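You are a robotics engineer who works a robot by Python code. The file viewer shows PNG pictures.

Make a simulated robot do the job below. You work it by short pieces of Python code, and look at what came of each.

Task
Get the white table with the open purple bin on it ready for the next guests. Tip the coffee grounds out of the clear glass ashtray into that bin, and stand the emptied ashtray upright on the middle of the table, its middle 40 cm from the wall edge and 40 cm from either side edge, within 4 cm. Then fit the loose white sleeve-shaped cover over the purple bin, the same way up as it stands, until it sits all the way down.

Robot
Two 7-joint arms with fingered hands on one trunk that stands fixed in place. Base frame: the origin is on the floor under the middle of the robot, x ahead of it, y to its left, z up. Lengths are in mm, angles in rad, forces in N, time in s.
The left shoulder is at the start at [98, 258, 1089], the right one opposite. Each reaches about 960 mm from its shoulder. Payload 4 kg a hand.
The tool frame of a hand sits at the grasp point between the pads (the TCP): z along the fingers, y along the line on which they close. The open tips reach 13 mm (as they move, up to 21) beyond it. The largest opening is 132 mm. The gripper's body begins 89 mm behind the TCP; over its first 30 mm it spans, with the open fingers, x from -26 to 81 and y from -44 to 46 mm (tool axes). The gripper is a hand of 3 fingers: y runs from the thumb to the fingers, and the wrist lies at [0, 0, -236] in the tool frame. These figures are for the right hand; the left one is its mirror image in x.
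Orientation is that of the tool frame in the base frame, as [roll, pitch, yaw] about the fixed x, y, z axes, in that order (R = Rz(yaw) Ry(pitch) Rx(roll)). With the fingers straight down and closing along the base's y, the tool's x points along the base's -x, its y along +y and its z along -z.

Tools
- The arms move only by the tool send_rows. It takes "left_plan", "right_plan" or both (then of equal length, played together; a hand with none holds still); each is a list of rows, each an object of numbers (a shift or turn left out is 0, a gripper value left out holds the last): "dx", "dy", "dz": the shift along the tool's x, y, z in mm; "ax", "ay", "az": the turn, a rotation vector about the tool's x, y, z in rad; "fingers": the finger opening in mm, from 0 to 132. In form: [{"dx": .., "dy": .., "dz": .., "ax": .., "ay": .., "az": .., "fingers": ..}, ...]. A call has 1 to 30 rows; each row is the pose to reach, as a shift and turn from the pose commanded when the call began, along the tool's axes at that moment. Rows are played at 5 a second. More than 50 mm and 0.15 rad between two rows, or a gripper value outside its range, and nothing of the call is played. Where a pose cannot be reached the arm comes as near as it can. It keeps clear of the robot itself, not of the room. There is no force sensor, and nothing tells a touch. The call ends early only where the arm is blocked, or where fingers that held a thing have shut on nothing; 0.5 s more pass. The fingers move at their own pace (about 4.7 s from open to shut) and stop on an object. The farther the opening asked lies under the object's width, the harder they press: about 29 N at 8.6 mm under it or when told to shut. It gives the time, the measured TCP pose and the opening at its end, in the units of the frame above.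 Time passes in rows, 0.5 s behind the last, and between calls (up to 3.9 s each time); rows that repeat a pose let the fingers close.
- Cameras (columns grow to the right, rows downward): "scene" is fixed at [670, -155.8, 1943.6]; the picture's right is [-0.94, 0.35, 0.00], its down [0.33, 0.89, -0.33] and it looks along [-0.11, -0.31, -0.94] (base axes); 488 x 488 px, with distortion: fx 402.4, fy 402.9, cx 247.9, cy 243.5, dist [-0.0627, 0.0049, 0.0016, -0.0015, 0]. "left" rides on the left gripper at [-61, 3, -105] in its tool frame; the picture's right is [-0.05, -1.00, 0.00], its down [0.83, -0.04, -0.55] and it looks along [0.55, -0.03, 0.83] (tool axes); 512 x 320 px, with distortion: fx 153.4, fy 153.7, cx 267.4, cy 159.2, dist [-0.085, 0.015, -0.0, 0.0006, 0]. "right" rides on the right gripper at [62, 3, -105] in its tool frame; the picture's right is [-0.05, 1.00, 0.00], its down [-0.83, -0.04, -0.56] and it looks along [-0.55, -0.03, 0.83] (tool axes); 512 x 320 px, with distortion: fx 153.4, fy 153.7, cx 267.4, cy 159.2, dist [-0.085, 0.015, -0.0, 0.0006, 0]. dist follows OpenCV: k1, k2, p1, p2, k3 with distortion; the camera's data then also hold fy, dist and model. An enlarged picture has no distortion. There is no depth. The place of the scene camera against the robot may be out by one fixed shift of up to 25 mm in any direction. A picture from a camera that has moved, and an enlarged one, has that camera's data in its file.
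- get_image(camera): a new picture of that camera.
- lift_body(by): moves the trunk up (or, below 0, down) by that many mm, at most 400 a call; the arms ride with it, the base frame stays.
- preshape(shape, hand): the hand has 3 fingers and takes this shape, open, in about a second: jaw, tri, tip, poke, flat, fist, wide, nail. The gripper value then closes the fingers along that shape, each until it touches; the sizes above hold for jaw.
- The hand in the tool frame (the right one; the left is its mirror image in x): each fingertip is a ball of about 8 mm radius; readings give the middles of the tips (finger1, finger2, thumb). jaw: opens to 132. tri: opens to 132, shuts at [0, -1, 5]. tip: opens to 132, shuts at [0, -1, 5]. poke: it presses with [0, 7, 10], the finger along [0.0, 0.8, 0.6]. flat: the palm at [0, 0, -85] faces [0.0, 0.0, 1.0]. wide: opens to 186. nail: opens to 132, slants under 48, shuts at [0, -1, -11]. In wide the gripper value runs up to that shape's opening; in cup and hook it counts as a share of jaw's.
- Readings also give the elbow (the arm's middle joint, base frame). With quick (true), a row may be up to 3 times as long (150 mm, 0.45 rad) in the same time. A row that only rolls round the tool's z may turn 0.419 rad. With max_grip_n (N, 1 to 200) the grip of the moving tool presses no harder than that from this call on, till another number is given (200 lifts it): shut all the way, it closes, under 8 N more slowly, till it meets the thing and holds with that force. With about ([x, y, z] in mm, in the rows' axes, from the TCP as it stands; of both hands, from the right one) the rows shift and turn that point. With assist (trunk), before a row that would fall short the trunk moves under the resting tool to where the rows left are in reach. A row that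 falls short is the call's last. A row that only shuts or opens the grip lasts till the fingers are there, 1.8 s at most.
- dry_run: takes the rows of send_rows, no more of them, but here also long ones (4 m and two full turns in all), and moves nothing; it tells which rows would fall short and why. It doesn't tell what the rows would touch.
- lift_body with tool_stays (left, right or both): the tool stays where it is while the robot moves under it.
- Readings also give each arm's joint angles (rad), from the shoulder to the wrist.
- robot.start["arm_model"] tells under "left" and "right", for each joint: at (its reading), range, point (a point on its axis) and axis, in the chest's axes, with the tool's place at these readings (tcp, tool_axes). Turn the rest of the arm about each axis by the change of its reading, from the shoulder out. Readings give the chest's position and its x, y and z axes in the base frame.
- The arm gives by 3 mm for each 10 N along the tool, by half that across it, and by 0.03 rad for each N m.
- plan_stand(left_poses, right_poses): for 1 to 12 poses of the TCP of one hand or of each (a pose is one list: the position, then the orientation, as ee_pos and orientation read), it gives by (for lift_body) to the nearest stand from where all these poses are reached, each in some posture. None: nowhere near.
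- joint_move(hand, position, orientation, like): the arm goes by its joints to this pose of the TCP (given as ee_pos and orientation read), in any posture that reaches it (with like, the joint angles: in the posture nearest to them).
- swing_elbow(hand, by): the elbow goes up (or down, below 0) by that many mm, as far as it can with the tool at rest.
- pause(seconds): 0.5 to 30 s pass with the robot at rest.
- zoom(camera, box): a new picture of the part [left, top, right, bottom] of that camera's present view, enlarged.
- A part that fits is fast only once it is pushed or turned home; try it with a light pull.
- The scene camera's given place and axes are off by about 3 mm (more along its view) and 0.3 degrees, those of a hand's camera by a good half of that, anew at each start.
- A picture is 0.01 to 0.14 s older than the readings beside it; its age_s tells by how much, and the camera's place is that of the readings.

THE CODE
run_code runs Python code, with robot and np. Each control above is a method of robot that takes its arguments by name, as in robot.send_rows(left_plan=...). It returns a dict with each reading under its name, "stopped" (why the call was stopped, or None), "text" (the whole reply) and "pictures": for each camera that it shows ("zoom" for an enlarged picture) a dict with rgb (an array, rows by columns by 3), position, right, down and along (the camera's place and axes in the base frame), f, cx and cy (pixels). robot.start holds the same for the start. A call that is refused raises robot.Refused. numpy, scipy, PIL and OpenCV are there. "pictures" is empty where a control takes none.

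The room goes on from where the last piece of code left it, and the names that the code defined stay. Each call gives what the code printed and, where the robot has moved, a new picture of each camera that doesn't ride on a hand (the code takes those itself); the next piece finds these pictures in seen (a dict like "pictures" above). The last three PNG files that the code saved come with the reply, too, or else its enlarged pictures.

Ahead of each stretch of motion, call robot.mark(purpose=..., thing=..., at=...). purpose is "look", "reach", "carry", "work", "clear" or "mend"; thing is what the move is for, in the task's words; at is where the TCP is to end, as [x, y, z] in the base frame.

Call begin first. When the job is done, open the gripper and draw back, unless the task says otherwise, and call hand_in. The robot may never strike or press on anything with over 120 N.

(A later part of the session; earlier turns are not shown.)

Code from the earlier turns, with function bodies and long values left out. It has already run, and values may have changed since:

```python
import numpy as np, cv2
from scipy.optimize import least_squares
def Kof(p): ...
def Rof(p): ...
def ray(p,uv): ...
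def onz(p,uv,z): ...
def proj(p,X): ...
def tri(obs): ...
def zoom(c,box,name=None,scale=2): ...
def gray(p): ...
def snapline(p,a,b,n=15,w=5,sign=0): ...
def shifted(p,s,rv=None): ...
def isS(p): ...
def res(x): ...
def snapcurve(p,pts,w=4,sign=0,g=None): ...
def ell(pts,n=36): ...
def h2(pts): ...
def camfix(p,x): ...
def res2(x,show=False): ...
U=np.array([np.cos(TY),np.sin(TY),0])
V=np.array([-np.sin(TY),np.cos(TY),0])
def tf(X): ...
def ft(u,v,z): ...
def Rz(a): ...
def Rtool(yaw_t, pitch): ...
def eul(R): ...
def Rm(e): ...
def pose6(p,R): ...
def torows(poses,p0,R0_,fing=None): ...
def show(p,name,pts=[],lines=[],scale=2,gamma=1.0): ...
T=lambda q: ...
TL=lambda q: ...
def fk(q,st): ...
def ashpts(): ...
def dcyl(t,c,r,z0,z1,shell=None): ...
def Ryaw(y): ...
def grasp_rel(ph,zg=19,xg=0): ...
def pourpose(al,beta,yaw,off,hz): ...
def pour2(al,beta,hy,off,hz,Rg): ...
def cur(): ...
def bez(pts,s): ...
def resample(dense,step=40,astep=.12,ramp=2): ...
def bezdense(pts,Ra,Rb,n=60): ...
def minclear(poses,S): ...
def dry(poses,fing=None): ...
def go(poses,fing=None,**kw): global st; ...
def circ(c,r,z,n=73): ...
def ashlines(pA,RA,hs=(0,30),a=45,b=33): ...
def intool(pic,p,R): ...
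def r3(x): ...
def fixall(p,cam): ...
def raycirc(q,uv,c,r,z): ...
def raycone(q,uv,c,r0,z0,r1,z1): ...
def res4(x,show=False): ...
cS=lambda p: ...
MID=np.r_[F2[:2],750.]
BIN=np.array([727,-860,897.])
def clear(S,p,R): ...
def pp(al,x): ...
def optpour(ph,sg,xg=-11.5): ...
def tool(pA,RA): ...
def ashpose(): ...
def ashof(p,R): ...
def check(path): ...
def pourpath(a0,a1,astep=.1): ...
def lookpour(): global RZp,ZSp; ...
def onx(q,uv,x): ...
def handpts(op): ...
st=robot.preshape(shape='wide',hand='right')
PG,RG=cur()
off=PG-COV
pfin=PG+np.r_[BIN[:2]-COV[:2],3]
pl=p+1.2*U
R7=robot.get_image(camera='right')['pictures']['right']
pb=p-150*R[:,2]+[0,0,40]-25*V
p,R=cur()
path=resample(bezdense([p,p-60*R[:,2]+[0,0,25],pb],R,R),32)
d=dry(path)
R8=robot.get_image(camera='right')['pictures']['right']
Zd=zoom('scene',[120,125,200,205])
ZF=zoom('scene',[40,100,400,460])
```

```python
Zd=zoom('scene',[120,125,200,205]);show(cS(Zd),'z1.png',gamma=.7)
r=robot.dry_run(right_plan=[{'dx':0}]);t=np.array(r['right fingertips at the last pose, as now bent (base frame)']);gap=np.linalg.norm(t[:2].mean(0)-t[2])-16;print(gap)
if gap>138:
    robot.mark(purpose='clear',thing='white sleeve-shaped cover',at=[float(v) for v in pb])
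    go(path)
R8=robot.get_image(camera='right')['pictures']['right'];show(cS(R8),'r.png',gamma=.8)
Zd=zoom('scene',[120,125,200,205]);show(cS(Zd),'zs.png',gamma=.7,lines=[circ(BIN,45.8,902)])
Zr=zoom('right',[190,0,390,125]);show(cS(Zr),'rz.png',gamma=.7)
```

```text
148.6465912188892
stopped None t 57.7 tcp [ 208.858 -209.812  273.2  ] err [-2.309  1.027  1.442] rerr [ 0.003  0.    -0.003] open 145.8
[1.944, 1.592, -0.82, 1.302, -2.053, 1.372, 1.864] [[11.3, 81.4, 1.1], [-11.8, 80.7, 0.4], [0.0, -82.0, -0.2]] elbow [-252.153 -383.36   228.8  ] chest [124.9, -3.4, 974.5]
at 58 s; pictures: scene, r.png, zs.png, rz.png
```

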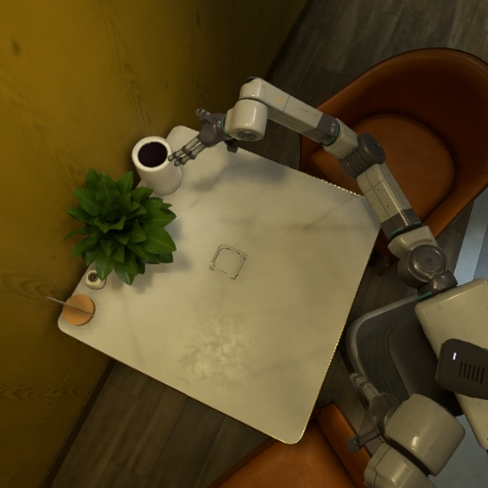

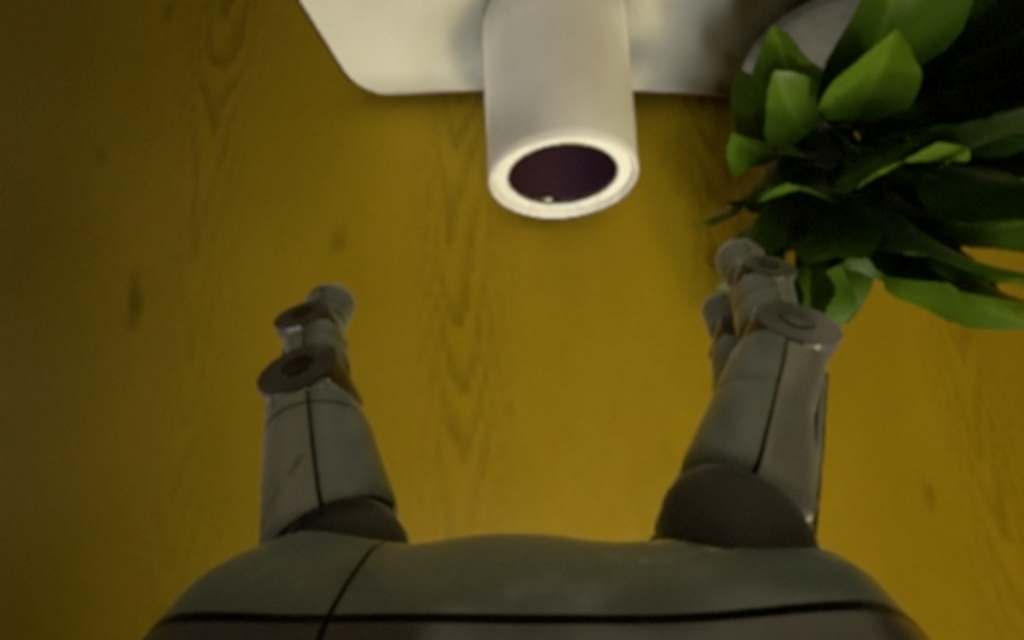

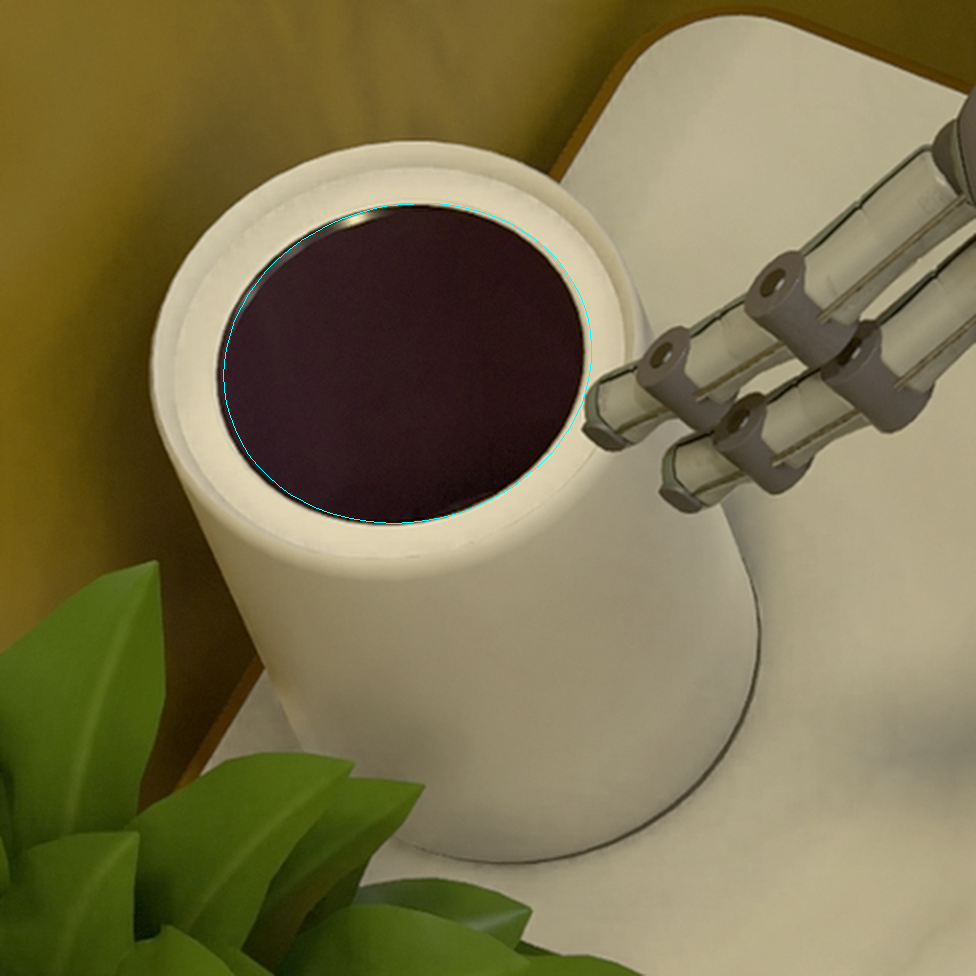

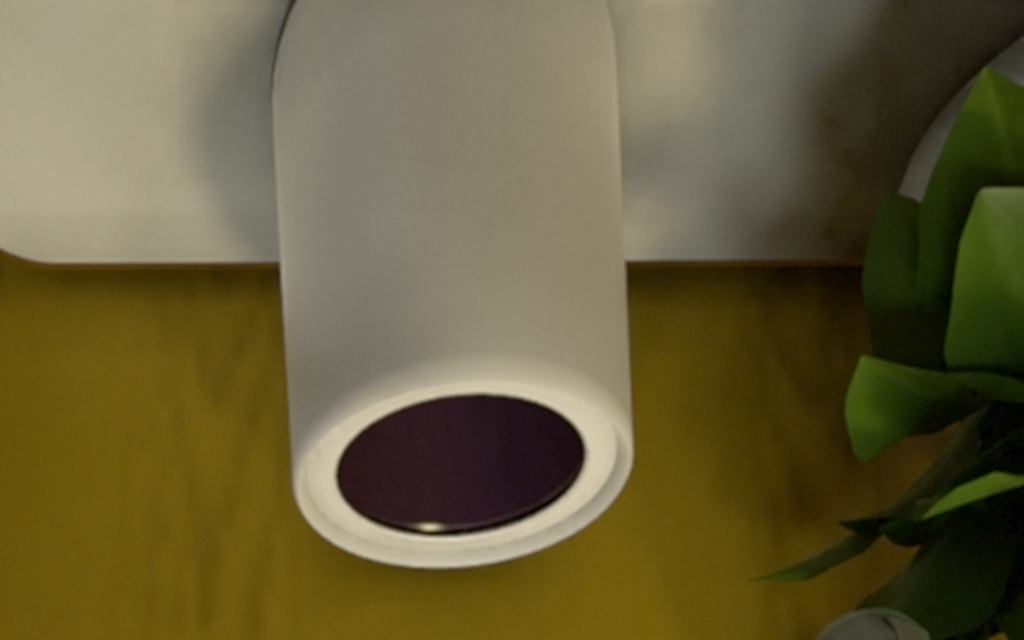

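```python
a,b=cS(Zd),cS(Zr)
pa=snapcurve(a,ell(h2([(217,370),(410,204),(585,350),(395,526),(270,255),(530,470)])),3);pb_=snapcurve(b,ell(h2([(337,470),(465,394),(585,452),(455,534),(380,415),(545,505)])),3)
f=least_squares(lambda x:[np.linalg.norm(onz(q,uv,x[2])[:2]-x[:2])-x[3] for q,P in[(a,pa),(b,pb_)] for uv in P],[727,-860,902,46],loss='soft_l1');print('hole',f.x,'off',f.x[:2]-BIN[:2],'(899 when it stood on the table)')
q=cS(ZF);c=np.mean([onz(q,h2(uv),775) for uv in[(493,390),(564,416),(530,482),(461,454)]],0);print('ashtray off middle',tf(c)-tf(MID))
ZF2=zoom('scene',[40,100,400,460]);show(cS(ZF2),'zf.png',gamma=.8)
```

```text
hole [ 729.046 -862.371  898.668   46.162] off [ 2.046 -2.371] (899 when it stood on the table)
ashtray off middle [-0.068 -1.75  25.   ]
at 58 s; pictures: zf.png
```

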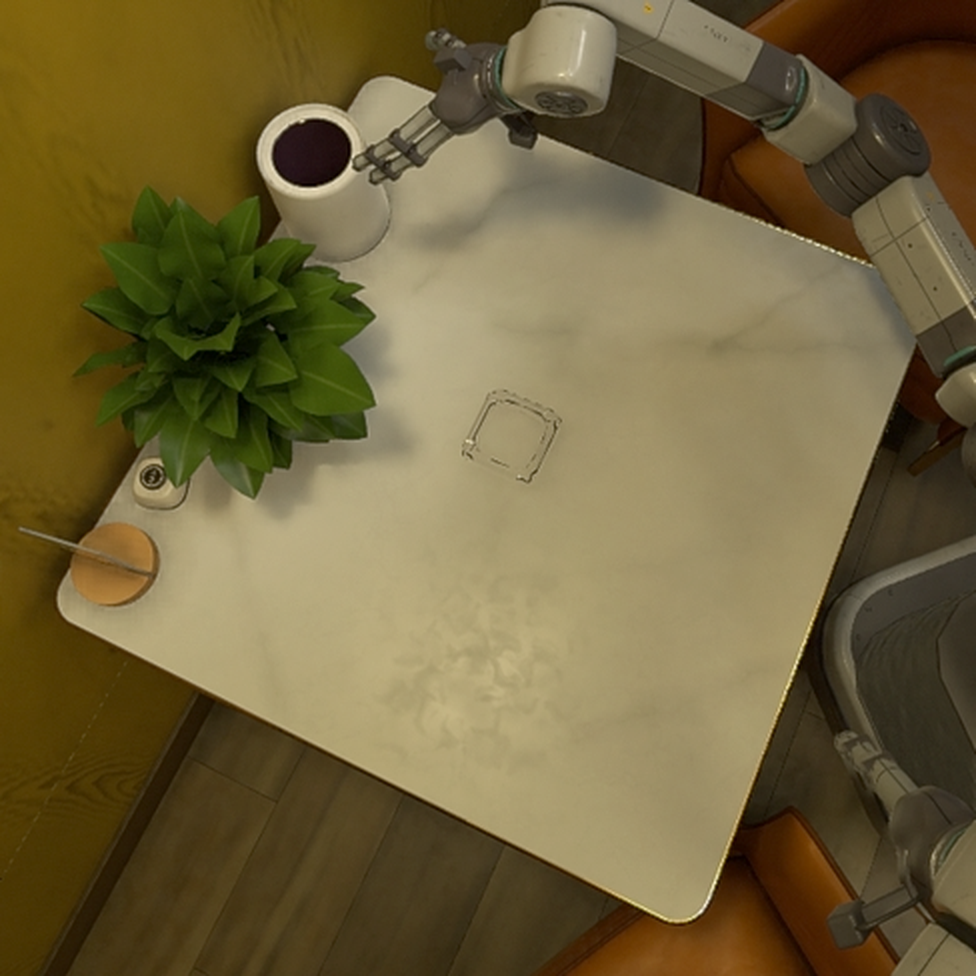

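Request:
hand_in()

```text
Handed in.
```

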